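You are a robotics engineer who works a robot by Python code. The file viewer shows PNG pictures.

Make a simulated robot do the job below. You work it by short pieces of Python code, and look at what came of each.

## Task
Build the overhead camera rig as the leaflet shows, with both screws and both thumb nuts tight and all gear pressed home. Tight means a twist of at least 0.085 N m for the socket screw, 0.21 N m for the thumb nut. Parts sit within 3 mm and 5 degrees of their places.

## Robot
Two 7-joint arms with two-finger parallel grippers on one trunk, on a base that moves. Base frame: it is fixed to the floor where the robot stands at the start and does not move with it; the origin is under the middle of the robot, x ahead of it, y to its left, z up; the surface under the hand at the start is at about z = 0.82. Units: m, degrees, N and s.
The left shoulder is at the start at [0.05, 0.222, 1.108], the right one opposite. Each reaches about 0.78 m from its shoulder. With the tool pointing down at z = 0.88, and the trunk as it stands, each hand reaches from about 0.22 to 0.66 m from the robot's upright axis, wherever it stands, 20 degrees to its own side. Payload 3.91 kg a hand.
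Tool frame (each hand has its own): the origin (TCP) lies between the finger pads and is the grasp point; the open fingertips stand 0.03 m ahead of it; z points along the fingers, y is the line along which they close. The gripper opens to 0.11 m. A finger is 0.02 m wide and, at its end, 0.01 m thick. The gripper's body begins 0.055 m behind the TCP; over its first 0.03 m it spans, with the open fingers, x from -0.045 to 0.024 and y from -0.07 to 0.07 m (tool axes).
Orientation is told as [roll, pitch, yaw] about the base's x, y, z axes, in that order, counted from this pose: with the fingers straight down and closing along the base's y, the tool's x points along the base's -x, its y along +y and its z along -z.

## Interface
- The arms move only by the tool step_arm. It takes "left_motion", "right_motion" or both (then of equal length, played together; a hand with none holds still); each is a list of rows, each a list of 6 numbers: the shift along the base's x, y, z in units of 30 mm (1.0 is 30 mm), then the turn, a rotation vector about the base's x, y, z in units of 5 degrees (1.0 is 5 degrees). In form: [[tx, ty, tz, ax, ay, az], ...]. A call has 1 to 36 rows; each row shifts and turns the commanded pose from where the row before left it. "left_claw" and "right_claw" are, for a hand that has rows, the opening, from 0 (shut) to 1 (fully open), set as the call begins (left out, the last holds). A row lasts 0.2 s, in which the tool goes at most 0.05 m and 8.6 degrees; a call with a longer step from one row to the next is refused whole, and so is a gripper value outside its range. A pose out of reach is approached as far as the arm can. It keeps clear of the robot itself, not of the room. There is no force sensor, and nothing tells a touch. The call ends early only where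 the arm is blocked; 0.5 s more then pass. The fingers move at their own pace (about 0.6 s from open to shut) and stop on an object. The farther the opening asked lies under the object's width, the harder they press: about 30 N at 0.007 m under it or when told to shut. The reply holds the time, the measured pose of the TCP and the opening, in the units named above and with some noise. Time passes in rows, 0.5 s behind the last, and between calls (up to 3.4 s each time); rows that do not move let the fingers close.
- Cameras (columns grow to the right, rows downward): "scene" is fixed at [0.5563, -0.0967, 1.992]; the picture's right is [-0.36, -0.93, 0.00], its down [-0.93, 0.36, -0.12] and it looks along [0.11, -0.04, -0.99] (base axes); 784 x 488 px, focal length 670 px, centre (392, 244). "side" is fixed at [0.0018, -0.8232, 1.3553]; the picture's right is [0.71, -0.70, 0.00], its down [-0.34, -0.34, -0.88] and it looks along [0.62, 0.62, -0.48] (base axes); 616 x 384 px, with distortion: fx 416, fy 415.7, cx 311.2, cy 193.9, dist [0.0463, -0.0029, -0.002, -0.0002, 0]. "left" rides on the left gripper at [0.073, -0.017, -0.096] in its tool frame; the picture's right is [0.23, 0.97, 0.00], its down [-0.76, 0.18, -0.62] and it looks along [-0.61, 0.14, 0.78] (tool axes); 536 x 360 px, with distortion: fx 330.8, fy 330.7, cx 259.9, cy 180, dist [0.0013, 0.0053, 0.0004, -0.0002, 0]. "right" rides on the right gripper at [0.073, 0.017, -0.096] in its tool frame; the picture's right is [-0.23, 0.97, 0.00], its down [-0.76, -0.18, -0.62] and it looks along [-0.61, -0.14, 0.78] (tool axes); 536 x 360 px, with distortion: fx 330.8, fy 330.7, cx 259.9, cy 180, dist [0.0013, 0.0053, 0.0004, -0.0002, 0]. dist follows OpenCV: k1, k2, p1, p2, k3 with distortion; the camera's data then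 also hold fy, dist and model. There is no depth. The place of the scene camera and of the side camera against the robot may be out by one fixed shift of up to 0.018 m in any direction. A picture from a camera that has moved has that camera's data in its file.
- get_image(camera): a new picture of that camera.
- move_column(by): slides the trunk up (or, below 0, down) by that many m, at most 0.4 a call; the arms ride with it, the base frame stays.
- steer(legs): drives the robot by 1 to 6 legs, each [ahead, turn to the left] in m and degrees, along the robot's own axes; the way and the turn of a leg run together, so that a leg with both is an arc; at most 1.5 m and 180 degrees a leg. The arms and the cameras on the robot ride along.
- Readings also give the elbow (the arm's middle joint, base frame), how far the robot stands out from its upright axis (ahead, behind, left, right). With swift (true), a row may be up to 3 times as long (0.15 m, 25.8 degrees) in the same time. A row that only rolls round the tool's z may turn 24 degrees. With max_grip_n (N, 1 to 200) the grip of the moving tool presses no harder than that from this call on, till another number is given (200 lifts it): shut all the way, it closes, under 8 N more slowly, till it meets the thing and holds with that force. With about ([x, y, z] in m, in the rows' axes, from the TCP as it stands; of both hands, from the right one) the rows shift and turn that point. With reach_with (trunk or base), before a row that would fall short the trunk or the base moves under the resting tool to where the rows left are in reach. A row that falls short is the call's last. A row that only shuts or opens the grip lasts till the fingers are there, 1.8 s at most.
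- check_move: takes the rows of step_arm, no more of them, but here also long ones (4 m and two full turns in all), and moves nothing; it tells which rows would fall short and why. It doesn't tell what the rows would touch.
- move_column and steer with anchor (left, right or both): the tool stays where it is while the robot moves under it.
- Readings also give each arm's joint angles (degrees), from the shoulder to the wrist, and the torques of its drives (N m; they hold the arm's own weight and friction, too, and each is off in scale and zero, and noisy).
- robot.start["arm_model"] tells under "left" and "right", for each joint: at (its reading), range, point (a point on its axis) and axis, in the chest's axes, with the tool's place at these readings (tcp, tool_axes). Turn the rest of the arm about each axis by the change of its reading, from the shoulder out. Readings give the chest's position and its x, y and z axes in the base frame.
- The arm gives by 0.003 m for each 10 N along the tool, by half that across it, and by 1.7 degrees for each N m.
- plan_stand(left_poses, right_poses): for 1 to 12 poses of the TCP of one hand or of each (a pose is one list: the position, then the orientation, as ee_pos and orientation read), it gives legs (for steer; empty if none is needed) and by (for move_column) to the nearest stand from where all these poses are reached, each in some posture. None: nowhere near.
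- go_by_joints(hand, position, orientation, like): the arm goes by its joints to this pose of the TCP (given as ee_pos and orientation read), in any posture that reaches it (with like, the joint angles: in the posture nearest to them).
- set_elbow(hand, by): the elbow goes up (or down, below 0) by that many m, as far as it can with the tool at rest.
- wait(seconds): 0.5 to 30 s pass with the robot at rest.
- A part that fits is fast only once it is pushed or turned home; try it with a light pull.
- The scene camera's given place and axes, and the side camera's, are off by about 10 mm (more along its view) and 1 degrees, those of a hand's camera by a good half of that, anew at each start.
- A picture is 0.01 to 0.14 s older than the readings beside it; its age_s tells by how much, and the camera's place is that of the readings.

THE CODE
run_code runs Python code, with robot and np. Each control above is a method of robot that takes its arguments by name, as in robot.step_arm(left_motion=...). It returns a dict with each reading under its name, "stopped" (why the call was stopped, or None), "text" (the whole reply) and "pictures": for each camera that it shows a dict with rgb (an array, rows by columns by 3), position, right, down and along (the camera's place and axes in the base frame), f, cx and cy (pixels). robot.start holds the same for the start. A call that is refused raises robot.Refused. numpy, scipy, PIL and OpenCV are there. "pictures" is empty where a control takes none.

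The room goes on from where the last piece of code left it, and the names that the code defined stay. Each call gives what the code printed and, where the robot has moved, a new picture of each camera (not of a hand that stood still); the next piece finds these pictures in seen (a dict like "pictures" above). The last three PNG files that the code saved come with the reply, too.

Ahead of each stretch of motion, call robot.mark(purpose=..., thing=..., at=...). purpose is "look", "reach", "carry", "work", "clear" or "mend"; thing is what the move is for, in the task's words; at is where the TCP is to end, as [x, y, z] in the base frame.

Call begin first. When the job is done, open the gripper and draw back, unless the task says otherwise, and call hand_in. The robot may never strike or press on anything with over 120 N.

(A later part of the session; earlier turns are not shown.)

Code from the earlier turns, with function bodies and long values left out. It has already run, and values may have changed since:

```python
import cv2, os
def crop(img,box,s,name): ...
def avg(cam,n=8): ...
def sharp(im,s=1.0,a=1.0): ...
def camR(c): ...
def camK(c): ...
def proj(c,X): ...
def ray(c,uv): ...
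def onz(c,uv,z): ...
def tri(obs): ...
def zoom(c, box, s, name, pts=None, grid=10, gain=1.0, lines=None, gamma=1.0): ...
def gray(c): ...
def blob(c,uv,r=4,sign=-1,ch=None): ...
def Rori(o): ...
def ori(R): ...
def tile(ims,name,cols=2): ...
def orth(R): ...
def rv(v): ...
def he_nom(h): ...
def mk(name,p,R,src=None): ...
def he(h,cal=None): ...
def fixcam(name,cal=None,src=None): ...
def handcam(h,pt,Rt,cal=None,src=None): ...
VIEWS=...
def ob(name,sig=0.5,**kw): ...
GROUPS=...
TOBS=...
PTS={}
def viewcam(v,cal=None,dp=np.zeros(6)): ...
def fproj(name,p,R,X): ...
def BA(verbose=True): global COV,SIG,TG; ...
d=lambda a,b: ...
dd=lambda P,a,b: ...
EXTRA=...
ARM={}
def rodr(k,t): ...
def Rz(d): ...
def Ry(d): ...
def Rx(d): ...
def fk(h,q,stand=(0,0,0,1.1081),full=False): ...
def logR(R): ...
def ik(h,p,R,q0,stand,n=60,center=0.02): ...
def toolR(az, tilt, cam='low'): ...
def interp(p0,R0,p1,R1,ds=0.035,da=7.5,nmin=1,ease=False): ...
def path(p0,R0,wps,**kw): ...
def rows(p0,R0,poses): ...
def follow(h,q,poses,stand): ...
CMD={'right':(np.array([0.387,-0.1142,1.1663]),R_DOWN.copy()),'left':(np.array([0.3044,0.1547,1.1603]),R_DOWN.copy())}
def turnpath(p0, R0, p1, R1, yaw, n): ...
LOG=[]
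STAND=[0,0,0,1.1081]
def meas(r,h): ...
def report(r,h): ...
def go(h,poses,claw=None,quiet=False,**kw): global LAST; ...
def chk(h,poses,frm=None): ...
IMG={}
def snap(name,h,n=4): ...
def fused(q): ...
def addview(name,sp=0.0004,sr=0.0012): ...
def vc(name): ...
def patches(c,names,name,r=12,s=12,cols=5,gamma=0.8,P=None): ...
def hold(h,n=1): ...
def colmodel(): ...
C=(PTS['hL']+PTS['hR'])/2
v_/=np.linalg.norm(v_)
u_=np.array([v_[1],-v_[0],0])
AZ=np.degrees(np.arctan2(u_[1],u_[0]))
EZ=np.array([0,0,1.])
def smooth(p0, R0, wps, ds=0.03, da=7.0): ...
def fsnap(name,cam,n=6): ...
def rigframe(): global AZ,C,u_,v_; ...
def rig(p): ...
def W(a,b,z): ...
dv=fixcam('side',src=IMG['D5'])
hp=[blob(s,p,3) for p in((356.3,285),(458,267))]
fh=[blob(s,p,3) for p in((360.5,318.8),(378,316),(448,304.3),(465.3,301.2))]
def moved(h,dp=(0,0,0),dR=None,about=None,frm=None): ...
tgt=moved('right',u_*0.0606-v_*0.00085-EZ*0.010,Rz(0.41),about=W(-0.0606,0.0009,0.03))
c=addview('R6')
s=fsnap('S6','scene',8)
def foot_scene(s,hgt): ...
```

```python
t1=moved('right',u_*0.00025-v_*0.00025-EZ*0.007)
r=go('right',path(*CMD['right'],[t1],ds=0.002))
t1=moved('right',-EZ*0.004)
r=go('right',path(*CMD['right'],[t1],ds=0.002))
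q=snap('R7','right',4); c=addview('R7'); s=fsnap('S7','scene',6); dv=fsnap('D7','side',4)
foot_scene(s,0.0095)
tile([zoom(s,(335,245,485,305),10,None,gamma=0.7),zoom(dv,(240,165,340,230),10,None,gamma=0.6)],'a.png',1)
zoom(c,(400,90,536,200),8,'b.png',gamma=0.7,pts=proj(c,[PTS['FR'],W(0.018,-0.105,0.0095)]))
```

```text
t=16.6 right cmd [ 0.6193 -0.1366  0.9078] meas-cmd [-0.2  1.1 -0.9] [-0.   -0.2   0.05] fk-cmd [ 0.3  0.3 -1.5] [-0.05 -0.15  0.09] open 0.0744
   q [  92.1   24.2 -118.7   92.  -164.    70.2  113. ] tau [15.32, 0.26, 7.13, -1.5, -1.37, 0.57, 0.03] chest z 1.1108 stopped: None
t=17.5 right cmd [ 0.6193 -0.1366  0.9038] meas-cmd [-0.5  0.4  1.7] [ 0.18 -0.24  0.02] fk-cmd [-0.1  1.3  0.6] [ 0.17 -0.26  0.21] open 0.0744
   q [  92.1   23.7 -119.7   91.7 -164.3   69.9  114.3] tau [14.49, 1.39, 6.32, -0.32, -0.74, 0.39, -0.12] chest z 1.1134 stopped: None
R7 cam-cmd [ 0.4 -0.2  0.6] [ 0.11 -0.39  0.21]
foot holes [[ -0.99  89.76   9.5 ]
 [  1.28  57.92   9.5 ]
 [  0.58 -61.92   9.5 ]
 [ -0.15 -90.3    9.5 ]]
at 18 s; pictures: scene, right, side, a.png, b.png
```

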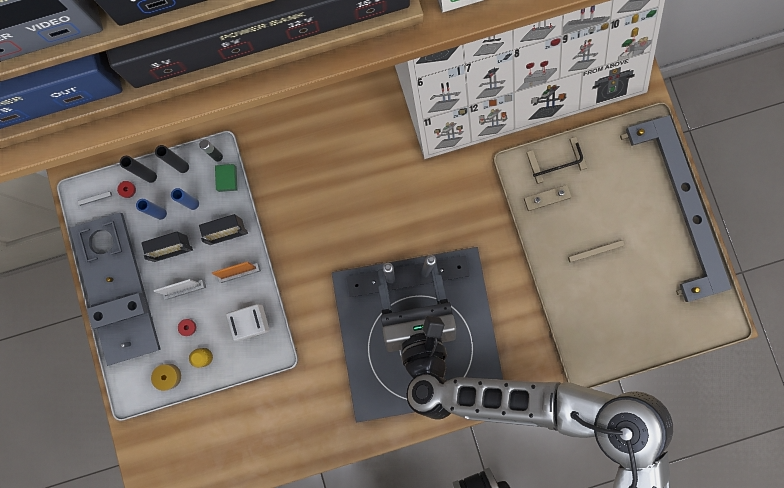

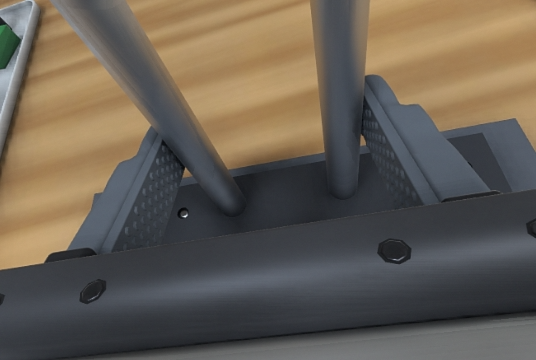

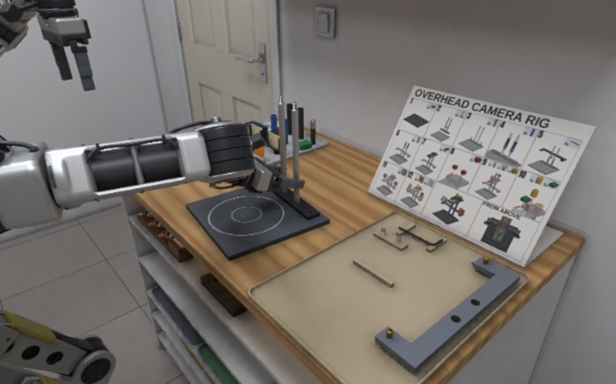

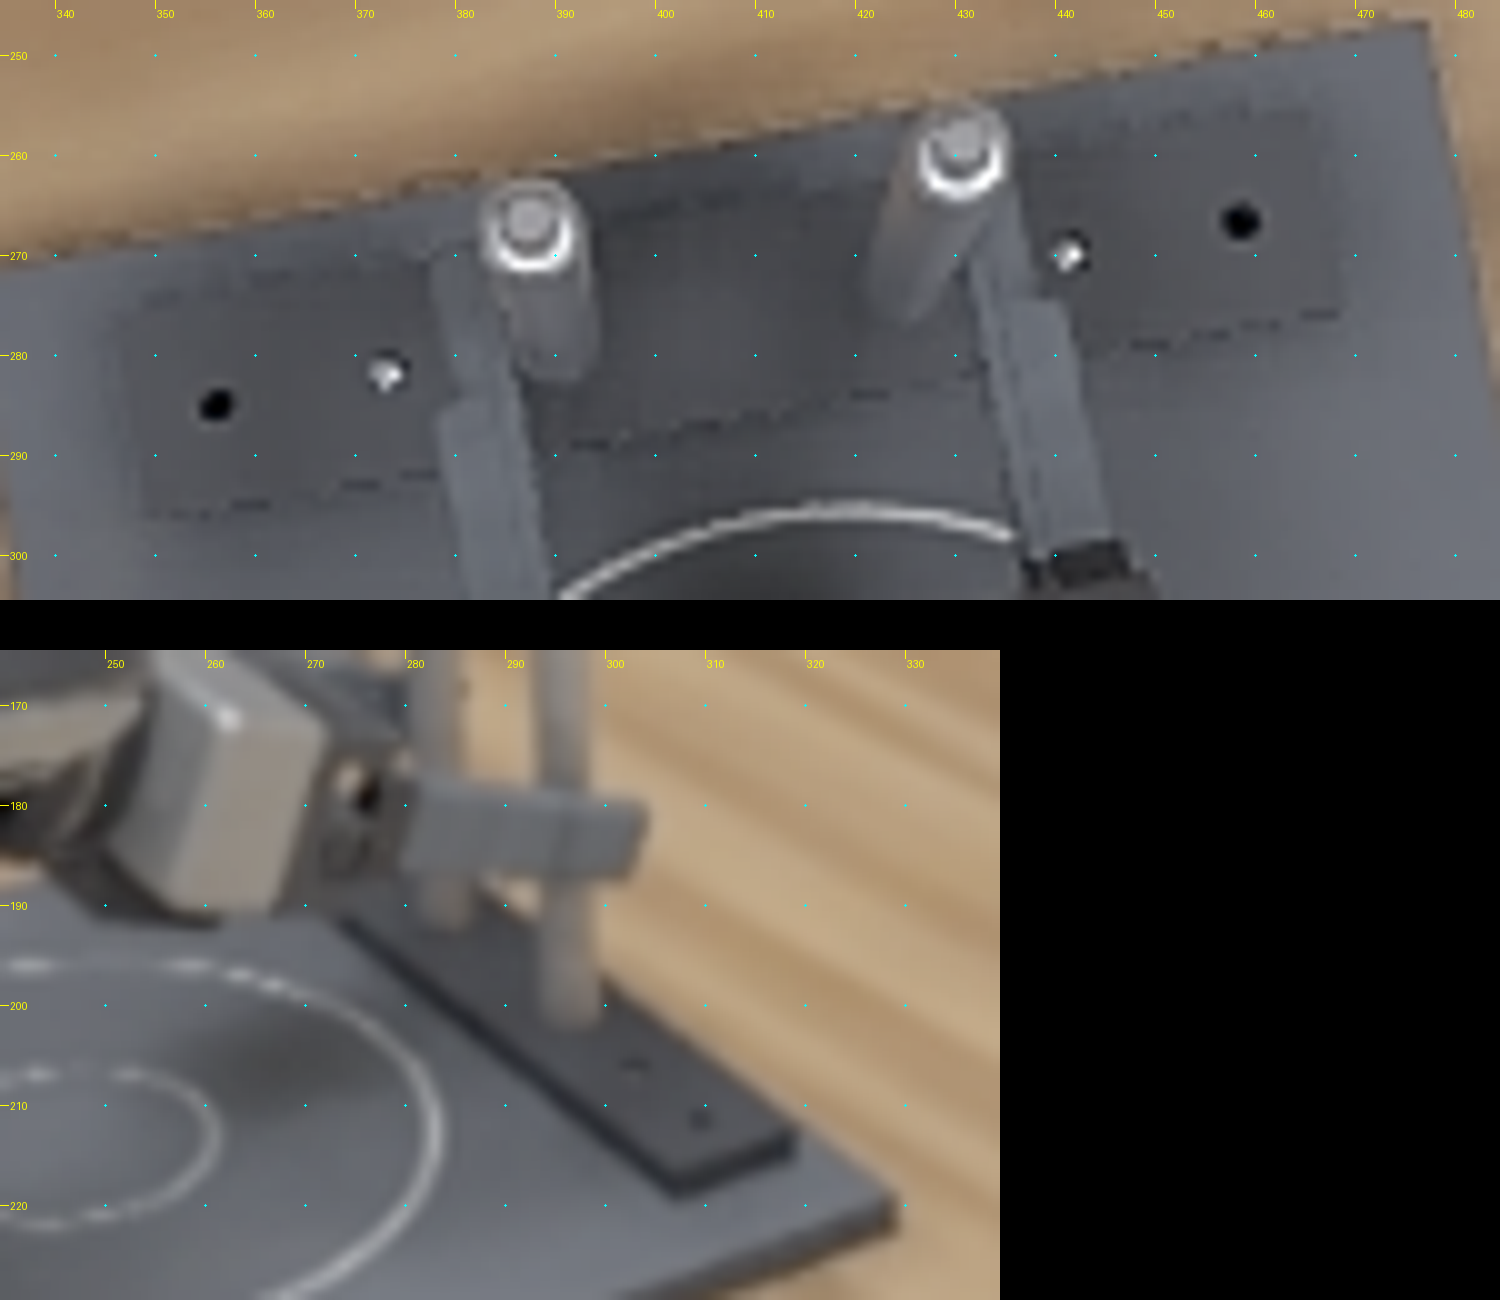

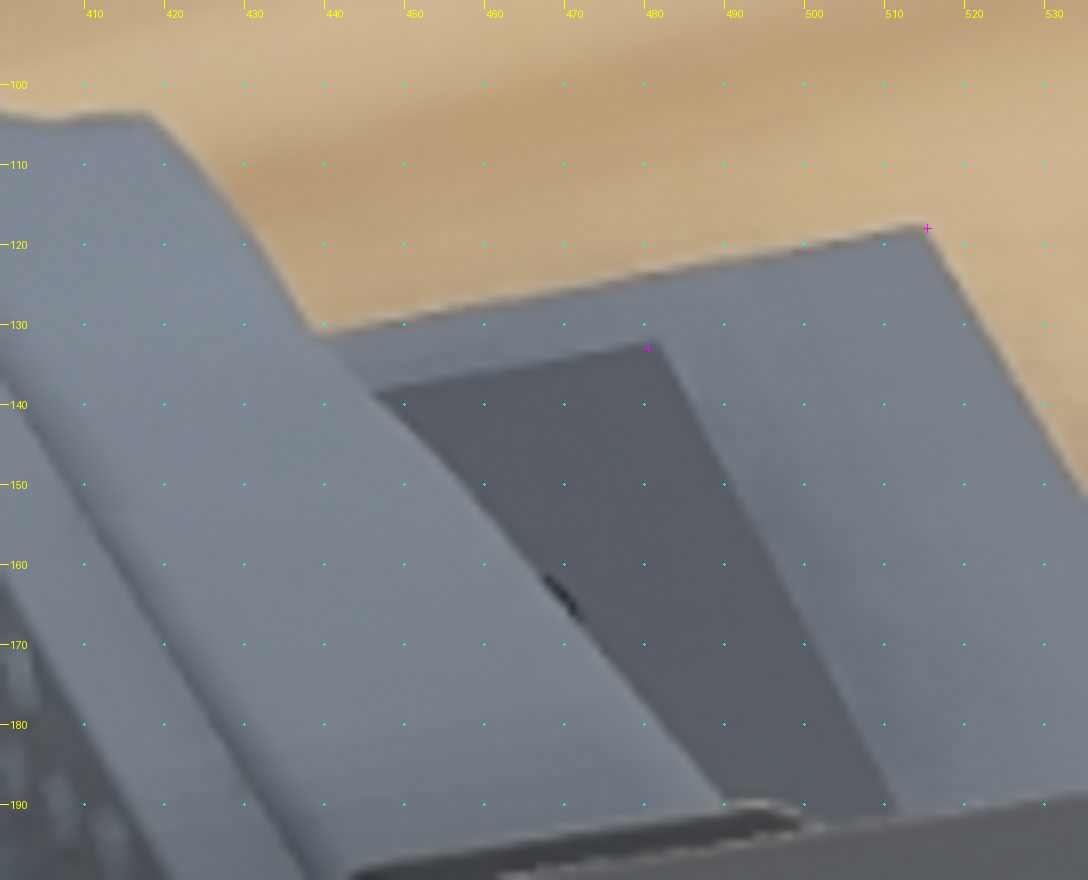

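```python
def boxpts(lo,hi,step=0.005):
    ax=[np.linspace(l,h,max(2,int(np.ceil((h-l)/step))+1)) for l,h in zip(lo,hi)]
    G=np.array(np.meshgrid(*ax,indexing='ij')).reshape(3,-1).T
    m=np.zeros(len(G),bool)
    for i in range(3): m|=np.isclose(G[:,i],lo[i])|np.isclose(G[:,i],hi[i])
    return G[m]
def cylpts(r,z0,z1):
    return np.array([[r*np.cos(a),r*np.sin(a),z] for a in np.linspace(0,2*np.pi,25)[:-1] for z in np.arange(z0,z1+1e-6,0.01)])
_hp={}
def handpts(h,w):
    key=(h,round(w,3))
    if key not in _hp:
        s=1 if h=='right' else -1
        F=[]
        for sg in(1,-1):
            a=boxpts([-.01,w/2,0.005],[.01,w/2+.01,.03],0.004); b=boxpts([-.0105,w/2,-0.045],[.0105,w/2+.017,.008],0.005); c_=boxpts([-.013,w/2,-0.056],[.013,w/2+.022,-.043],0.006)
            F+=[x*[1,sg,1] for x in(a,b,c_)]
        pe,Re=he(h); cam=pe+boxpts([-.019,-.019,-.036],[.019,.019,.004],0.008)@Re.T
        br=np.array([np.array([0.08,0.018*s,-0.118])*t+np.array([0.02,0,-0.135])*(1-t)+o for t in np.linspace(0,1,8) for o in([0,.008,0],[0,-.008,0],[0,0,.008],[0,0,-.03])])
        _hp[key]=dict(finger=np.vstack(F),body=np.vstack([boxpts([-.045,-.07,-.112],[.024,.07,-.055],0.007),cylpts(0.04,-0.16,-0.11),cylpts(0.05,-0.23,-0.16)]),cam=np.vstack([cam,br]))
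    return _hp[key]
def sd_cyl(X,c,r,z0,z1):
    a=np.hypot(X[:,0]-c[0],X[:,1]-c[1])-r; b=np.maximum(z0-X[:,2],X[:,2]-z1)
    return np.minimum(np.maximum(a,b),0)+np.hypot(np.maximum(a,0),np.maximum(b,0))
def sd_box(X,c,half,az):
    q=np.abs((X-c)@Rz(az))-half; return np.linalg.norm(np.maximum(q,0),axis=1)+np.minimum(q.max(1),0)
OBST={}
def ocyl(n,c,r,z0,z1): OBST[n]=lambda X,c=np.array(c):sd_cyl(X,c,r,z0,z1)
def obox(n,c,size,az): OBST[n]=lambda X,c=np.array(c):sd_box(X,c,np.array(size)/2,az)
def clear(h,p,R,w,skip=(),parts=('finger','body','cam'),held=None):
    H=handpts(h,w); best=(1,None,None)
    sets={k:p+H[k]@R.T for k in parts}
    if held is not None: sets['held']=p+held@R.T
    for k,X in sets.items():
        for n,f in OBST.items():
            if n in skip or (k,n) in skip: continue
            dmin=f(X).min()
            if dmin<best[0]: best=(round(float(dmin),4),k,n)
    return best
def armclear(h,q,stand):
    p,R,pts,axs=fk(h,q,stand,True); best=(1,None,None)
    for k,a,b,r in(('upper',pts[1],pts[3],0.055),('fore',pts[3],pts[5],0.048),('elbow',pts[3],pts[3],0.075)):
        X=a+(b-a)*np.linspace(0,1,15)[:,None]
        for n,f in OBST.items():
            dmin=f(X).min()-r
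            if dmin<best[0]: best=(round(float(dmin),4),k,n)
    return best
def pathclear(h,poses,w,**kw):
    res=[clear(h,p,R,w,**kw) for p,R in poses]; i=int(np.argmin([r[0] for r in res])); return res[i],i
ZT=C[2]-0.010
obox('table',[0.70,-0.14,ZT-0.2],[0.69,1.11,0.4],-4.6)
obox('plate',W(-0.1,0,-0.005),[0.26,0.26,0.01],AZ); obox('foot',W(0,0,0.005),[0.036,0.21,0.01],AZ)
for n,b in(('rodL',.03),('rodR',-.03)): ocyl(n,W(0,b,0),0.007,C[2],C[2]+0.263)
obox('shelf',[0.93,-0.1,1.55],[0.28,1.4,0.44],-4.6); obox('wall',[1.13,-0.1,1.0],[0.2,3,2],-4.6)
OBST['leaflet']=lambda X:np.maximum.reduce([-((X-np.array([0.81,-0.455,ZT]))@(Rz(-4.6)@np.array([np.cos(np.radians(20)),0,-np.sin(np.radians(20))]))),np.abs((X-np.array([0.81,-0.455,ZT]))@Rz(-4.6)[:,1])-0.215,X[:,2]-1.11])
def screwpose(base,az,tilt,cfg,s=0.002,lift=0.001):
    # base: point on the screw axis at the underside of the head; the pad's lowest corner goes s short of the axis, lift above base
    R=toolR(az,tilt,cfg); cx=0.01 if (R[2,0]<0) else -0.01
    corner=np.array(base)-Rz(az)@np.array([s,0,0])+[0,0,lift]
    return corner-R@np.array([cx,0,0.03]),R
for cfg in('low','up'):
  for tilt in(25,35,45):
    ok=[a for a in range(-90,250,5) if clear('right',*screwpose(W(0,-.09,.01),a,tilt,cfg),0.02,skip=('foot',))[0]>0.004]
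    print(cfg,tilt,ok[0],ok[-1],len(ok))
```

```text
low 25 15 145 27
low 35 -5 160 34
low 45 -20 180 41
up 25 -5 160 29
up 35 -20 175 40
up 45 -35 195 47
at 18 s; pictures: none, as the robot has not moved
```

```python
def ikall(h,p,R,stand,n=12,seed=0):
    rs=np.random.RandomState(seed); A=ARM[h]; out=[]
    for i in range(n):
        q0=A['rng'][:,0]+(A['rng'][:,1]-A['rng'][:,0])*(0.15+0.7*rs.rand(7)) if i else A['at']
        q,e=ik(h,p,R,q0,stand,n=80)
        if e<1e-3: out.append(q)
    return out
def sweep(h,base,tilt,cfg,stand,q0,a0,lo,hi):
    res=[]
    p,R=screwpose(base,a0,tilt,cfg); q00,e=ik(h,p,R,q0,stand,n=150)
    if e>1e-3: return None
    for rng in(range(a0,hi+1,5),range(a0,lo-1,-5)):
        q=q00; last=a0
        for a in rng:
            p,R=screwpose(base,a,tilt,cfg); q2,e=ik(h,p,R,q,stand,n=60)
            if e>5e-4 or q2[3]<18 or armclear(h,q2,stand)[0]<0.01: break
            q=q2; last=a
        res.append((last,np.round(q).astype(int).tolist()))
    return res
qn=np.array([100,45,-110,70,-100,80,20.])
for hd in(0,15,30):
  for tilt in(30,35,45):
    print(hd,tilt,sweep('right',W(0,-.09,.01),tilt,'up',(0.065,0.01,hd,1.11),qn,40,-35,195))
```

```text
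0 30 [(130, [84, 21, -94, 24, -63, 100, -127]), (-35, [88, 40, -100, 95, -123, 80, 96])]
0 35 [(120, [82, 24, -92, 25, -58, 99, -119]), (-35, [88, 39, -103, 98, -129, 81, 101])]
0 45 [(105, [76, 32, -80, 32, -55, 95, -107]), (-35, [90, 37, -110, 102, -139, 83, 111])]
15 30 [(190, [87, 39, -102, 47, -76, 108, -168]), (-35, [80, 65, -91, 110, -128, 85, 99])]
15 35 [(185, [85, 33, -103, 33, -73, 113, -170]), (-35, [79, 64, -93, 112, -134, 87, 103])]
15 45 [(135, [80, 41, -98, 25, -49, 110, -135]), (-35, [83, 62, -103, 116, -145, 90, 112])]
30 30 [(195, [87, 68, -101, 69, -78, 106, -164]), (-35, [60, 90, -75, 121, -128, 82, 103])]
30 35 [(195, [87, 64, -104, 62, -76, 110, -167]), (-35, [61, 89, -78, 124, -135, 84, 107])]
30 45 [(185, [89, 54, -121, 42, -59, 114, -171]), (-35, [33, 86, -54, 128, -149, 91, 113])]
at 18 s; pictures: none, as the robot has not moved
```

```python
print(PTS['scr1'],PTS['scr2'])
p,R=CMD['right']
sb=PTS['scr1']-EZ*0.006
ps_,Rs=screwpose(sb,15,35,'up',s=0.003,lift=-0.003)
pre=ps_-Rs[:,2]*0.02+EZ*0.035
wp=[(p-R[:,2]*0.045,R),(p-u_*0.055-v_*0.10+EZ*0.055,rv(0.3*logR(Rs@R.T))@R),(pre+np.array([-0.03,0.03,0.03]),Rs),(pre,Rs)]
ps=smooth(p,R,wp,ds=0.028,da=6)
print(len(ps),pathclear('right',ps[1:],0.095),chk('right',ps))
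robot.mark(purpose='clear',thing='column',at=wp[0][0].tolist())
r=go('right',hold('right'),claw=0.87)
r=go('right',ps[:6],quiet=True)
robot.mark(purpose='reach',thing='socket screw',at=pre.tolist())
r=go('right',ps[6:],claw=0.22)
q=snap('R8','right',6); c=addview('R8'); s=fsnap('S8','scene',6); dv=fsnap('D8','side',4)
zoom(c,(0,0,536,260),3,'a.png',grid=20,pts=proj(c,[PTS[n] for n in('scr1','scr2','keyL','keyS')]))
```

```text
[ 0.6752 -0.3984  0.8459] [ 0.6711 -0.4423  0.846 ]
14 ((0.0281, 'finger', 'rodL'), 0) True
t=18.1 right cmd [ 0.6193 -0.1366  0.9038] meas-cmd [0.4 1.2 0.3] [ 0.18 -0.24 -0.08] fk-cmd [ 0.   0.8 -0.4] [ 0.25 -0.23  0.08] open 0.0957
   q [  92.    23.7 -119.7   91.6 -164.3   69.9  114.4] tau [12.94, -0.06, 6.08, -0.75, -0.73, 0.48, -0.01] chest z 1.1132 stopped: None
t=21.9 right cmd [ 0.6525 -0.4045  0.9186] meas-cmd [-1.1  1.1 -2.2] [ 0.21  0.16 -0.23] fk-cmd [-1.3  1.2 -2.1] [ 0.18  0.18 -0.31] open 0.0242
   q [  96.7   47.7 -113.8   53.9  -65.6   43.7  -15.8] tau [14.32, 0.29, 5.55, -0.92, 0.12, -0.77, 0.06] chest z 1.112 stopped: None
R8 cam-cmd [-1.9  1.6 -2.1] [ 0.21  0.05 -0.31]
at 22 s; pictures: scene, right, side, a.png
```

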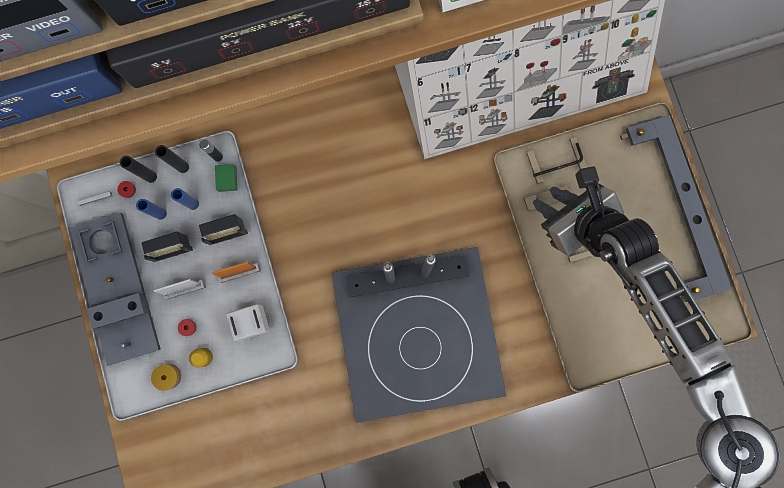

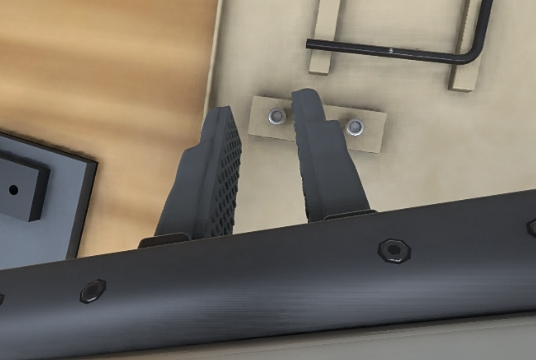

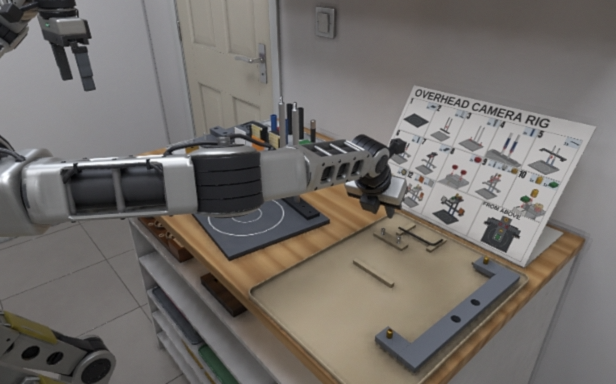

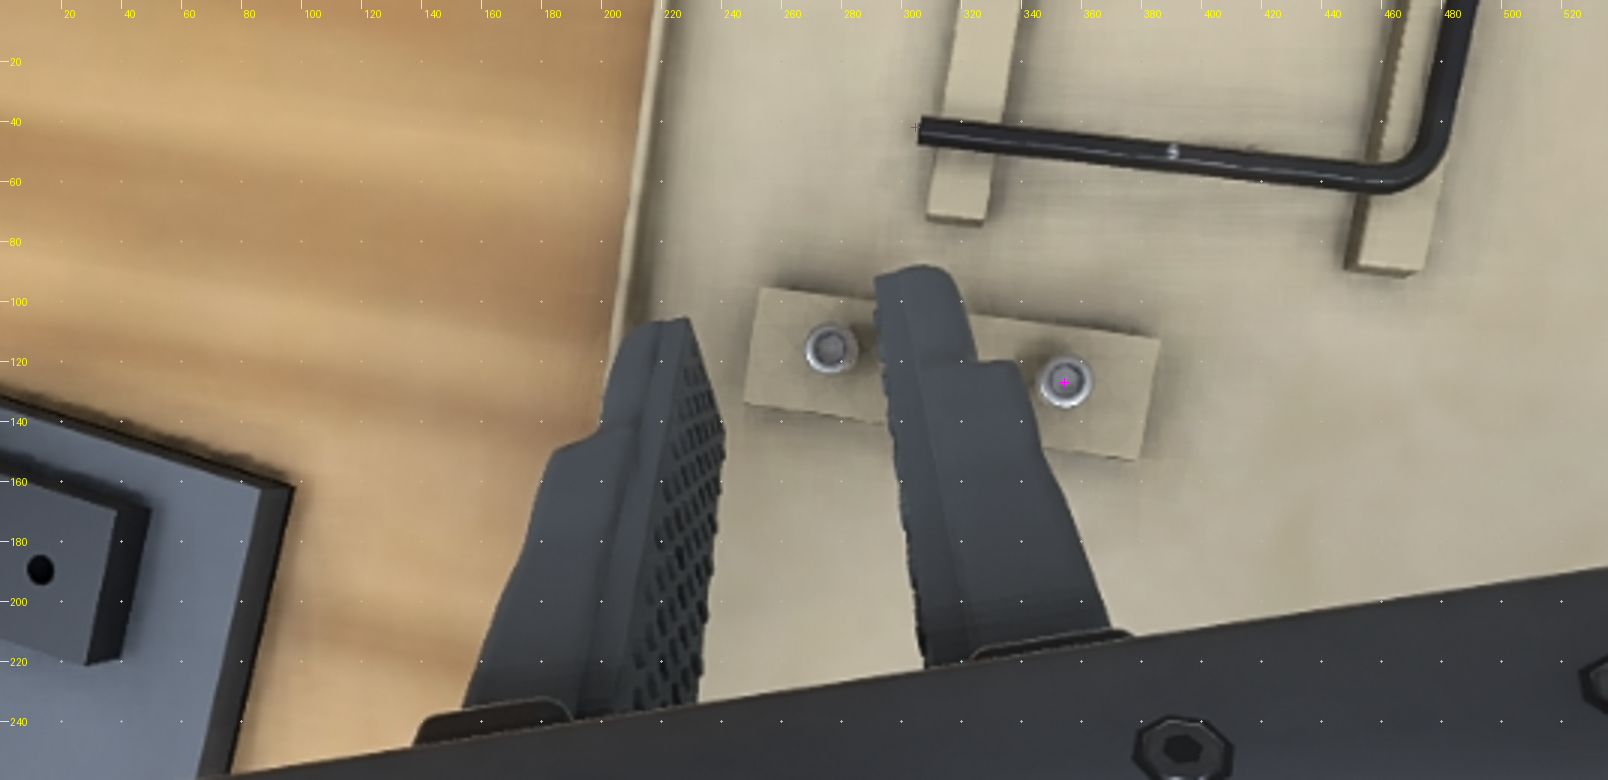

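```python
def fused(q):
    st=list(q['stand']); st[3]=q['chest'][2]; pf,Rf=fk(q['h'],q['q'],st); p,R=q['cmd']
    dp=0.33*(q['pm']-p)+0.27*(q['pc']-p)+0.32*(pf-p)
    dr=np.mean([logR(q['Rm']@R.T),logR(q['Rc']@R.T),logR(Rf@R.T)],0)
    return p+dp,rv(dr)@R
for n in('R1','R2','R5','R7','R8'): addview(n)
c=vc('R8')
tile([zoom(c,(215,80,305,155),9,None,grid=5),zoom(c,(325,95,395,160),10,None,grid=5),zoom(c,(0,150,105,230),7.5,None,grid=5,gamma=0.6),zoom(fixcam('side',src=IMG['D8']),(280,195,335,230),14,None,grid=5,gamma=0.6)],'a.png')
```

```text
at 22 s; pictures: a.png
```

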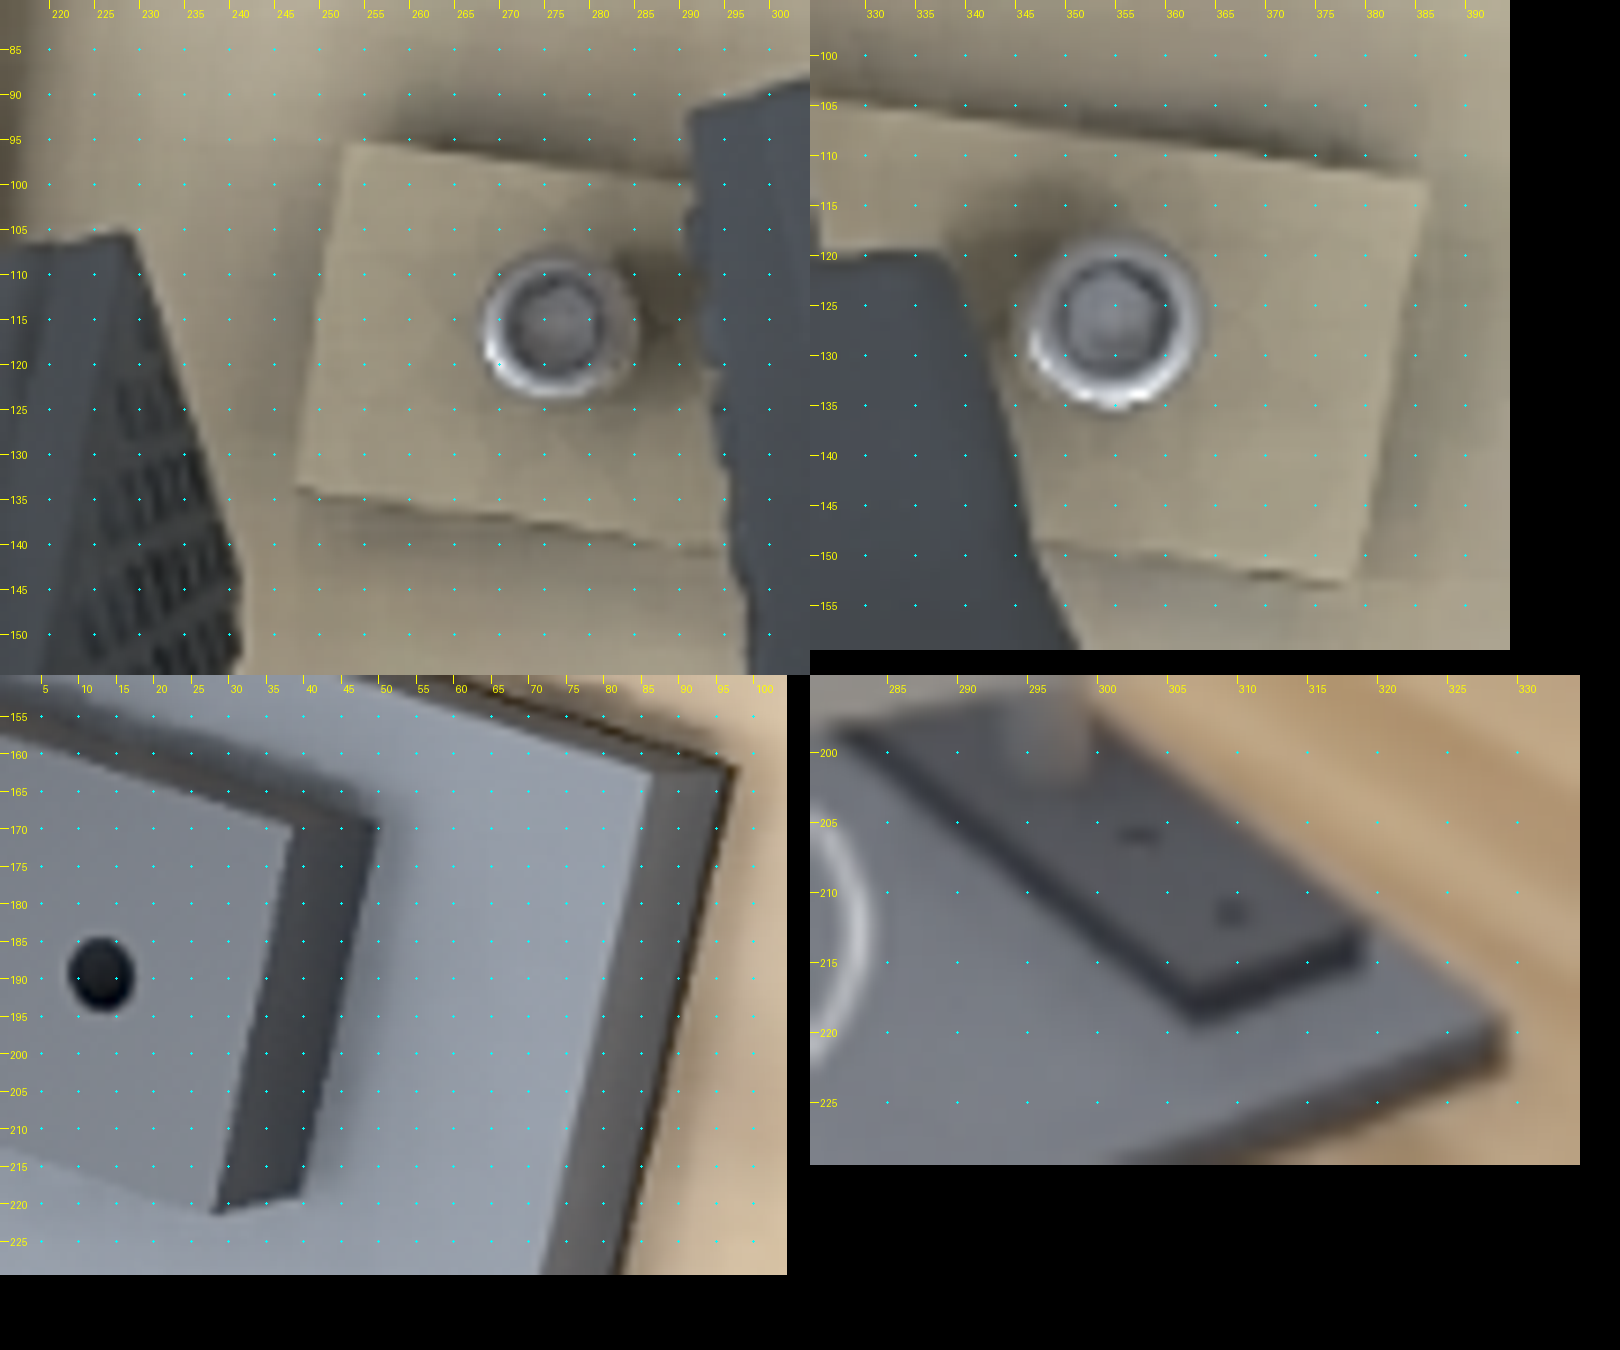

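```python
ob('scr1',0.4,R8=(276.4,115.8)); ob('scr2',0.4,R8=(354.8,126.7)); ob('keyL',0.6,R8=(306,42.5)); ob('FR',0.4,R8=(86.7,162.6))
s8=fixcam('scene',src=IMG['S8'])
ob('fR',0.3,R8=blob(c,(13,189.5),7),S=blob(s8,(458.5,266.6),3)); ob('fR',0.5,D=(309.5,211.5))
ob('fcFR',0.4,R8=(38.7,169.6),R7=(481.9,131.9)); ob('FR',0.4,R7=(515,117.2))
ob('hold1',0.5,R8=(378.3,153.2),S=(570.3,196.9)); ob('hold1',0.6,R1=(505,71))
TOBS+=[('right',(1,0.0121),(290.7,91.6),.5),('right',(1,-0.0121),(229.2,105.2),.5),('right',(-1,-0.0121),(241.3,142.5),.8)]
GROUPS['scr']=['scr1','scr2']; GROUPS['foottop']=['fR','fcFR']
BA(); rigframe()
for n in ['scr1','scr2','hold1','keyL']: print(n,PTS[n],np.round(SIG[n]*1000,1))
print(C,AZ,rig(PTS['fR']),rig(PTS['fcFR']))
c=vc('R8'); print(rig(onz(c,[(50.3,168.8),(39.3,219)],C[2])),rig(onz(c,[(38.7,169.6),(27.7,221.4)],C[2]+0.01)))
print('hole dia',np.linalg.norm(onz(c,(13,184.4),C[2]+.01)-onz(c,(13,194.6),C[2]+.01)))
```

```text
S rms 0.16 [] 
D rms 0.20 [('barFo', [-0.0, -1.1])] 
R0 rms 0.55 [] (array([-0.1,  0.1,  0.2]), array([ 0.01,  0.  , -0.01]))
L0 rms 0.20 [] (array([ 0., -0.,  0.]), array([-0.  , -0.01,  0.01]))
R1 rms 0.10 [] (array([-0.2, -0.1,  0. ]), array([ 0.  ,  0.02, -0.  ]))
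R2 rms 0.07 [] (array([0.2, 0. , 0.1]), array([-0.  , -0.01, -0.02]))
R5 rms 0.15 [] (array([ 0.1, -0.1, -0.4]), array([-0.02,  0.02,  0.  ]))
R8 rms 0.08 [] (array([0.2, 0.1, 0.1]), array([ 0.01, -0.01,  0.  ]))
R7 rms 0.13 [] (array([-0.2,  0. , -0.1]), array([ 0.01,  0.01, -0.01]))
scene [ 3.9 -3.3  8.2] [ 0.23 -0.81  0.78] +- [5.6 3.7 1.5] [0.26 0.19 0.08]
side [ 4.5 -1.8  8.5] [-0.04  0.92  0.44] +- [1.7 1.5 2.2] [0.13 0.11 0.12]
left [ 1.9 -4.7 -4.4] [-0.6  -0.22 -0.13] +- [0.5 0.5 0.7] [0.15 0.13 0.15]
right [-6.7 -1.9 -1. ] [-0.02 -0.61 -0.28] +- [0.3 0.2 0.4] [0.08 0.06 0.07]
tipgeom [0.0096 0.0008 0.0297]
scr1 [ 0.6746 -0.3988  0.846 ] [0.4 0.4 1.1]
scr2 [ 0.6711 -0.4422  0.846 ] [0.4 0.4 1.1]
hold1 [ 0.658  -0.4586  0.832 ] [0.5 0.5 1.3]
keyL [ 0.7189 -0.4116  0.8341] [0.8 0.5 2.1]
[ 0.636  -0.1392  0.8313] -11.877077527137628 [ -0.26 -90.29  10.04] [  17.93 -105.48   10.05]
[[  18.04 -105.17    0.  ]
 [ -18.32 -104.89    0.  ]] [[  18.   -105.38   10.  ]
 [ -17.86 -105.22   10.  ]]
hole dia 0.006806891520838781
at 22 s; pictures: none, as the robot has not moved
```

```python
robot.mark(purpose='reach',thing='socket screw',at=CMD['right'][0].tolist())
r=robot.steer(legs=[[0.066,15]],anchor='right'); print(r['text']); LAST=r
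```

```text
t: 24.9
left_ee_pos: [0.3191, 0.236, 1.1593]
left_orientation: [0.0, 0.1, 14.9]
left_opening: 0.11
left_joint angles: [115.7, 42.2, -69.1, 113.5, 125.7, -114.5, 83.1]
left_joint torques: [9.16, -1.93, 4.39, -3.77, -0.11, -0.01, -0.02]
left_elbow: [0.2074, 0.467, 1.2211]
right_ee_pos: [0.6515, -0.4054, 0.9184]
right_orientation: [-0.1, 35.0, -165.0]
right_opening: 0.0242
right_joint angles: [109.3, 90.8, -116.2, 88.5, -88.2, 48.1, -3.1]
right_joint torques: [5.59, -3.28, 7.19, -0.48, 0.21, -0.64, -0.05]
right_elbow: [0.2613, -0.476, 1.1097]
trunk travel left (down, up): [-0.354, 0.128]
robot x, y, heading: [0.0678, 0.0086, 15.0]
stands out: [0.486, 0.293, 0.475, 0.607]
chest position: [0.0649, 0.0082, 1.1127]
chest axes: [[0.9664, 0.257, 0.0], [-0.257, 0.9664, 0.0], [0.0, 0.0, 1.0]]
at 25 s; pictures: scene, left, side
```

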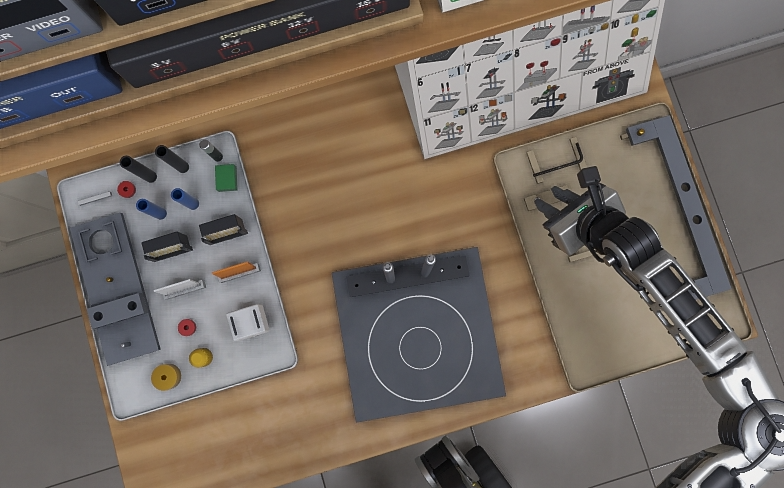

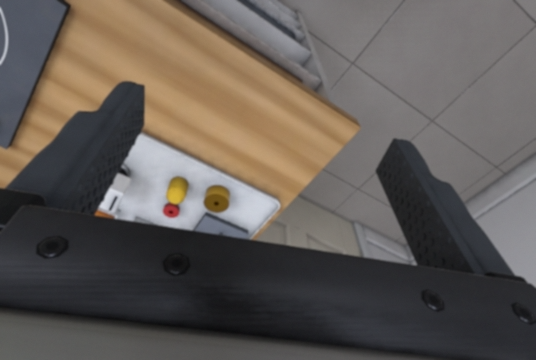

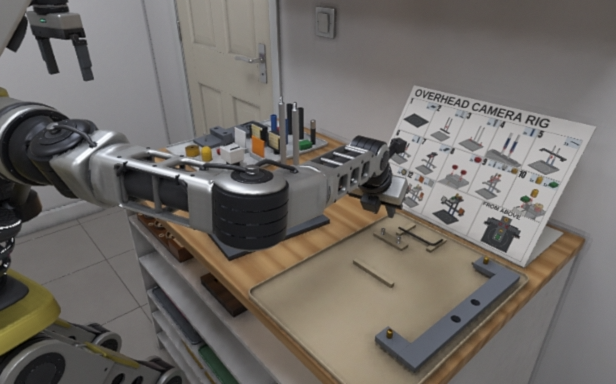

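```python
def setstand(r):
    ax=np.array(r['chest axes']); STAND[:]=[r['chest position'][0],r['chest position'][1],np.degrees(np.arctan2(ax[0][1],ax[0][0])),r['chest position'][2]]
def fkr(r,h):
    p,R=fk(h,r[h+'_joint angles'],(0,0,0,0)); A=orth(np.array(r['chest axes']).T); return np.array(r['chest position'])+A@p,A@R
for h,cm,rr_,st in LOG:
    pf,Rf=fkr(rr_,h); print(rr_['chest position'],np.round((pf-cm[0])*1000,1),np.round((meas(rr_,h)[0]-cm[0])*1000,1))
setstand(LAST); print(STAND)
for h in('left','right'): print(h,fkr(LAST,h)[0],meas(LAST,h)[0],CMD[h][0])
CMD['left']=(np.array([STAND[0],STAND[1],0])+Rz(STAND[2])@CMD['left'][0],Rz(STAND[2])@CMD['left'][1]); print(CMD['left'][0])
q=snap('R9','right',4); c=addview('R9')
def shiftof(a,b,box):
    x0,y0,x1,y1=box; A=gray(a)[y0:y1,x0:x1]; B=gray(b)
    M=np.array([[1,0,x0],[0,1,y0]],np.float32); r_=cv2.matchTemplate(B[max(0,y0-12):y1+12,max(0,x0-12):x1+12],A,cv2.TM_CCOEFF_NORMED); _,_,_,l=cv2.minMaxLoc(r_)
    M[0,2]=max(0,x0-12)+l[0]; M[1,2]=max(0,y0-12)+l[1]
    cc,M=cv2.findTransformECC(A,B,M,cv2.MOTION_TRANSLATION,(3,50,1e-4),None,1); return np.array([M[0,2]-x0,M[1,2]-y0])
sh=shiftof(IMG['R8'],IMG['R9'],(264,104,288,128)); print(sh,onz(c,np.array([276.4,115.8])+sh,0.846),PTS['scr1'])
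sh=shiftof(IMG['R8'],IMG['R9'],(2,178,26,202)); print(sh,rig(onz(c,np.array([13,189.5])+sh,C[2]+.01)))
```

```text
[0.0012, 0.0005, 1.1059] [ 1.1  0.3 -0.5] [-0.  -0.9 -0.1]
[0.0005, -0.0007, 1.1076] [ 0.4 -0.4  0. ] [-0.4  0.   0.1]
[0.0004, 0.0005, 1.1131] [-0.7  0.4 -0.8] [-0.3 -0.2 -0.4]
[0.0004, 0.0005, 1.1131] [-0.7  0.7 -0.8] [-0.3 -0.  -0.4]
[0.0006, 0.0003, 1.1131] [ 0.3  1.4 -0.9] [-1.   1.4 -0.9]
[-0.0004, -0.0003, 1.1134] [0.5 0.9 1. ] [ 1.1  0.1 -1.2]
[-0.0008, -0.0011, 1.1108] [-0.6  0.  -1.5] [ 1.2  0.6 -1.4]
[-0.0008, -0.0011, 1.1108] [-0.6 -0.7 -1.7] [-0.2  1.1 -0.9]
[-0.0001, -0.0004, 1.1134] [-0.2  0.9  0.6] [-0.5  0.4  1.7]
[-0.0001, -0.0004, 1.1132] [-0.1  0.4 -0.4] [0.4 1.2 0.3]
[-0.0, -0.0003, 1.1132] [-0.4  0.9 -1.7] [-0.1  1.3 -1.6]
[-0.0005, 0.0004, 1.112] [-1.7  1.6 -1.9] [-1.1  1.1 -2.2]
[0.0649, 0.0082, np.float64(14.89229484056658), 1.1127]
left [0.3193 0.2361 1.1607] [0.3191 0.236  1.1593] [0.3044 0.1547 1.1603]
right [ 0.6509 -0.4059  0.9187] [ 0.6515 -0.4054  0.9184] [ 0.6525 -0.4045  0.9186]
[0.3193 0.2359 1.1603]
R9 cam-cmd [-1.4 -1.3 -1. ] [ 0.08 -0.04  0.  ]
[-4.1119 -0.4119] [ 0.6748 -0.3987  0.846 ] [ 0.6746 -0.3988  0.846 ]
[-2.7736 -1.7245] [ -0.43 -89.75  10.  ]
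at 25 s; pictures: none, as the robot has not moved
```

```python
def actual(h,r=None):
    r=LAST if r is None else r
    st=list(STAND); st[3]=r['chest position'][2]; pf,Rf=fk(h,r[h+'_joint angles'],st); pm,Rm=meas(r,h)
    return (pf+pm)/2, rv(0.5*logR(Rf@Rm.T))@Rm
def comp(h,p,R,rot=True):
    # command that should bring the real pose to (p,R), given the present offset
    pa,Ra=actual(h); pc,Rc=CMD[h]
    return np.array(p)-(pa-pc), (Rc@Ra.T@R if rot else R)
def intool(name,X):
    V=VIEWS[name]; dp=V.get('dp',np.zeros(6)); return (np.array(X)-V['p']-dp[:3])@(rv(dp[3:])@V['R'])
ps_,Rs=screwpose(PTS['scr1']-EZ*0.006,15,35,'up',s=0.002,lift=-0.003)
robot.mark(purpose='reach',thing='socket screw',at=ps_.tolist())
t1=comp('right',ps_,Rs,False)
r=go('right',path(*CMD['right'],[(t1[0]+EZ*0.015,Rs),(t1[0],Rs,dict(ds=0.005))],ds=0.013),claw=0.2)
q=snap('R10','right',4); c=addview('R10')
print(np.round((VIEWS['R10']['p']-ps_)*1000,1))
want=(PTS['scr1']-ps_)@Rs; print(want)
zoom(c,(190,70,350,190),8,'a.png',pts=proj(c,[PTS['scr1'],VIEWS['R10']['p']+VIEWS['R10']['R']@want]))
```

```text
t=26.6 right cmd [ 0.6653 -0.4005  0.8673] meas-cmd [-1.3 -0.6 -0.1] [0.08 0.02 0.06] fk-cmd [-1.1 -1.2  0.4] [ 0.15 -0.03 -0.1 ] open 0.0223
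   q [ 101.8   85.5 -120.    83.5  -84.1   37.    -4.4] tau [6.31, -2.23, 7.12, -0.35, 0.22, -0.78, -0.03] chest z 1.1127 stopped: None
R10 cam-cmd [-1.7 -0.4 -0.2] [ 0.19  0.03 -0.1 ]
[0.1 0.5 0.1]
[-0.0032  0.      0.0238]
at 27 s; pictures: scene, right, side, a.png
```

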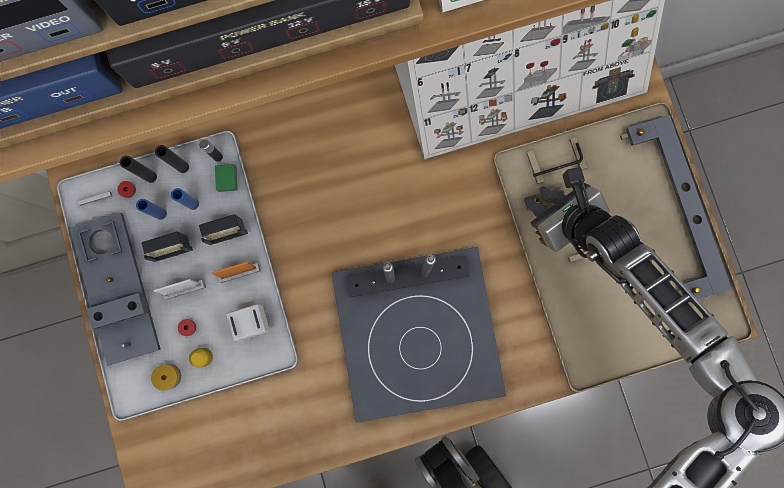

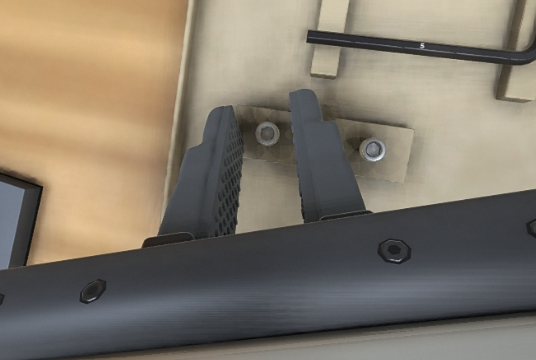

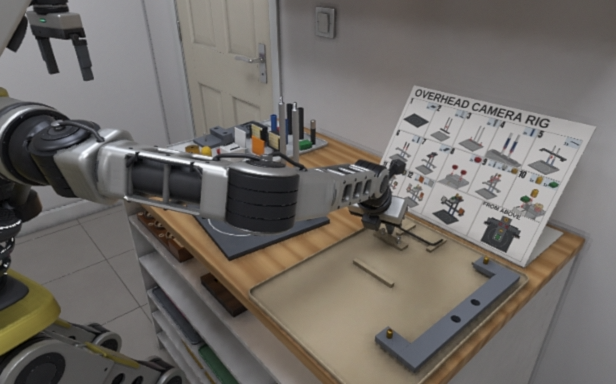

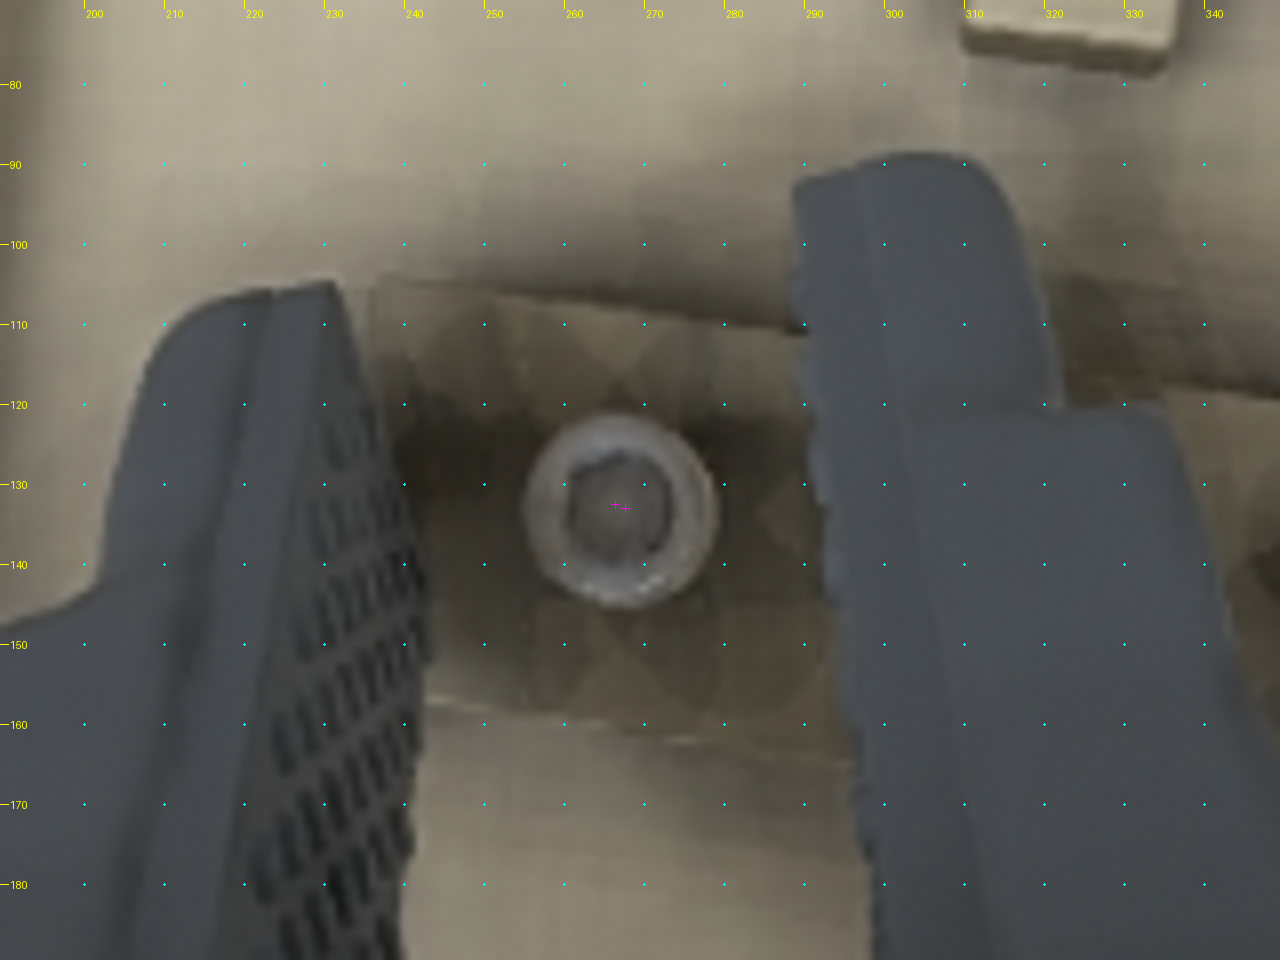

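```python
c=vc('R10'); print(proj(c,PTS['scr2']),blob(c,(372.8,149.5),9))
r=go('right',hold('right'),claw=0,max_grip_n=20)
q=snap('R11','right',3); addview('R11')
robot.mark(purpose='carry',thing='socket screw',at=screwpose(W(0,-.09,.016),160,35,'up')[0].tolist())
r=go('right',path(*CMD['right'],[moved('right',EZ*0.009)+(dict(ds=0.003),),moved('right',EZ*0.03)],ds=0.011))
q=snap('R12','right',6); c=addview('R12'); dv=fsnap('D12','side',8)
top=VIEWS['R12']['p']+VIEWS['R12']['R']@want
tile([zoom(vc('R11'),(227,93,307,173),9,None,grid=5),zoom(c,(227,93,307,173),9,None,grid=5,pts=proj(c,[top,top-EZ*0.022])),zoom(dv,(365,195,405,240),16,None,grid=5,pts=proj(dv,[top,top-EZ*0.006,top-EZ*0.022]))],'a.png')
```

```text
[[373.9655 149.121 ]] [375.3164 148.3961]
t=28.0 right cmd [ 0.6653 -0.4005  0.8673] meas-cmd [-1.3 -0.6 -0.2] [0.08 0.02 0.06] fk-cmd [-1.1 -1.2  0.4] [ 0.15 -0.03 -0.1 ] open 0.0093
   q [ 101.8   85.5 -120.    83.5  -84.1   37.    -4.4] tau [6.94, -1.74, 7.0, -0.01, 0.21, -0.69, -0.1] chest z 1.1127 stopped: None
R11 cam-cmd [-1.8 -0.4 -0.4] [ 0.18  0.03 -0.11]
t=29.6 right cmd [ 0.6653 -0.4005  0.8973] meas-cmd [-2.1 -1.4  0.3] [0.08 0.02 0.06] fk-cmd [-1.1 -1.1  0.1] [ 0.12 -0.02 -0.01] open 0.0093
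   q [ 104.5   87.1 -116.6   85.   -85.9   43.    -3.7] tau [6.62, -2.67, 7.28, -0.76, 0.21, -0.73, -0.07] chest z 1.1127 stopped: None
R12 cam-cmd [-1.6 -1.9 -1.1] [ 0.13  0.   -0.07]
at 30 s; pictures: scene, right, side, a.png
```

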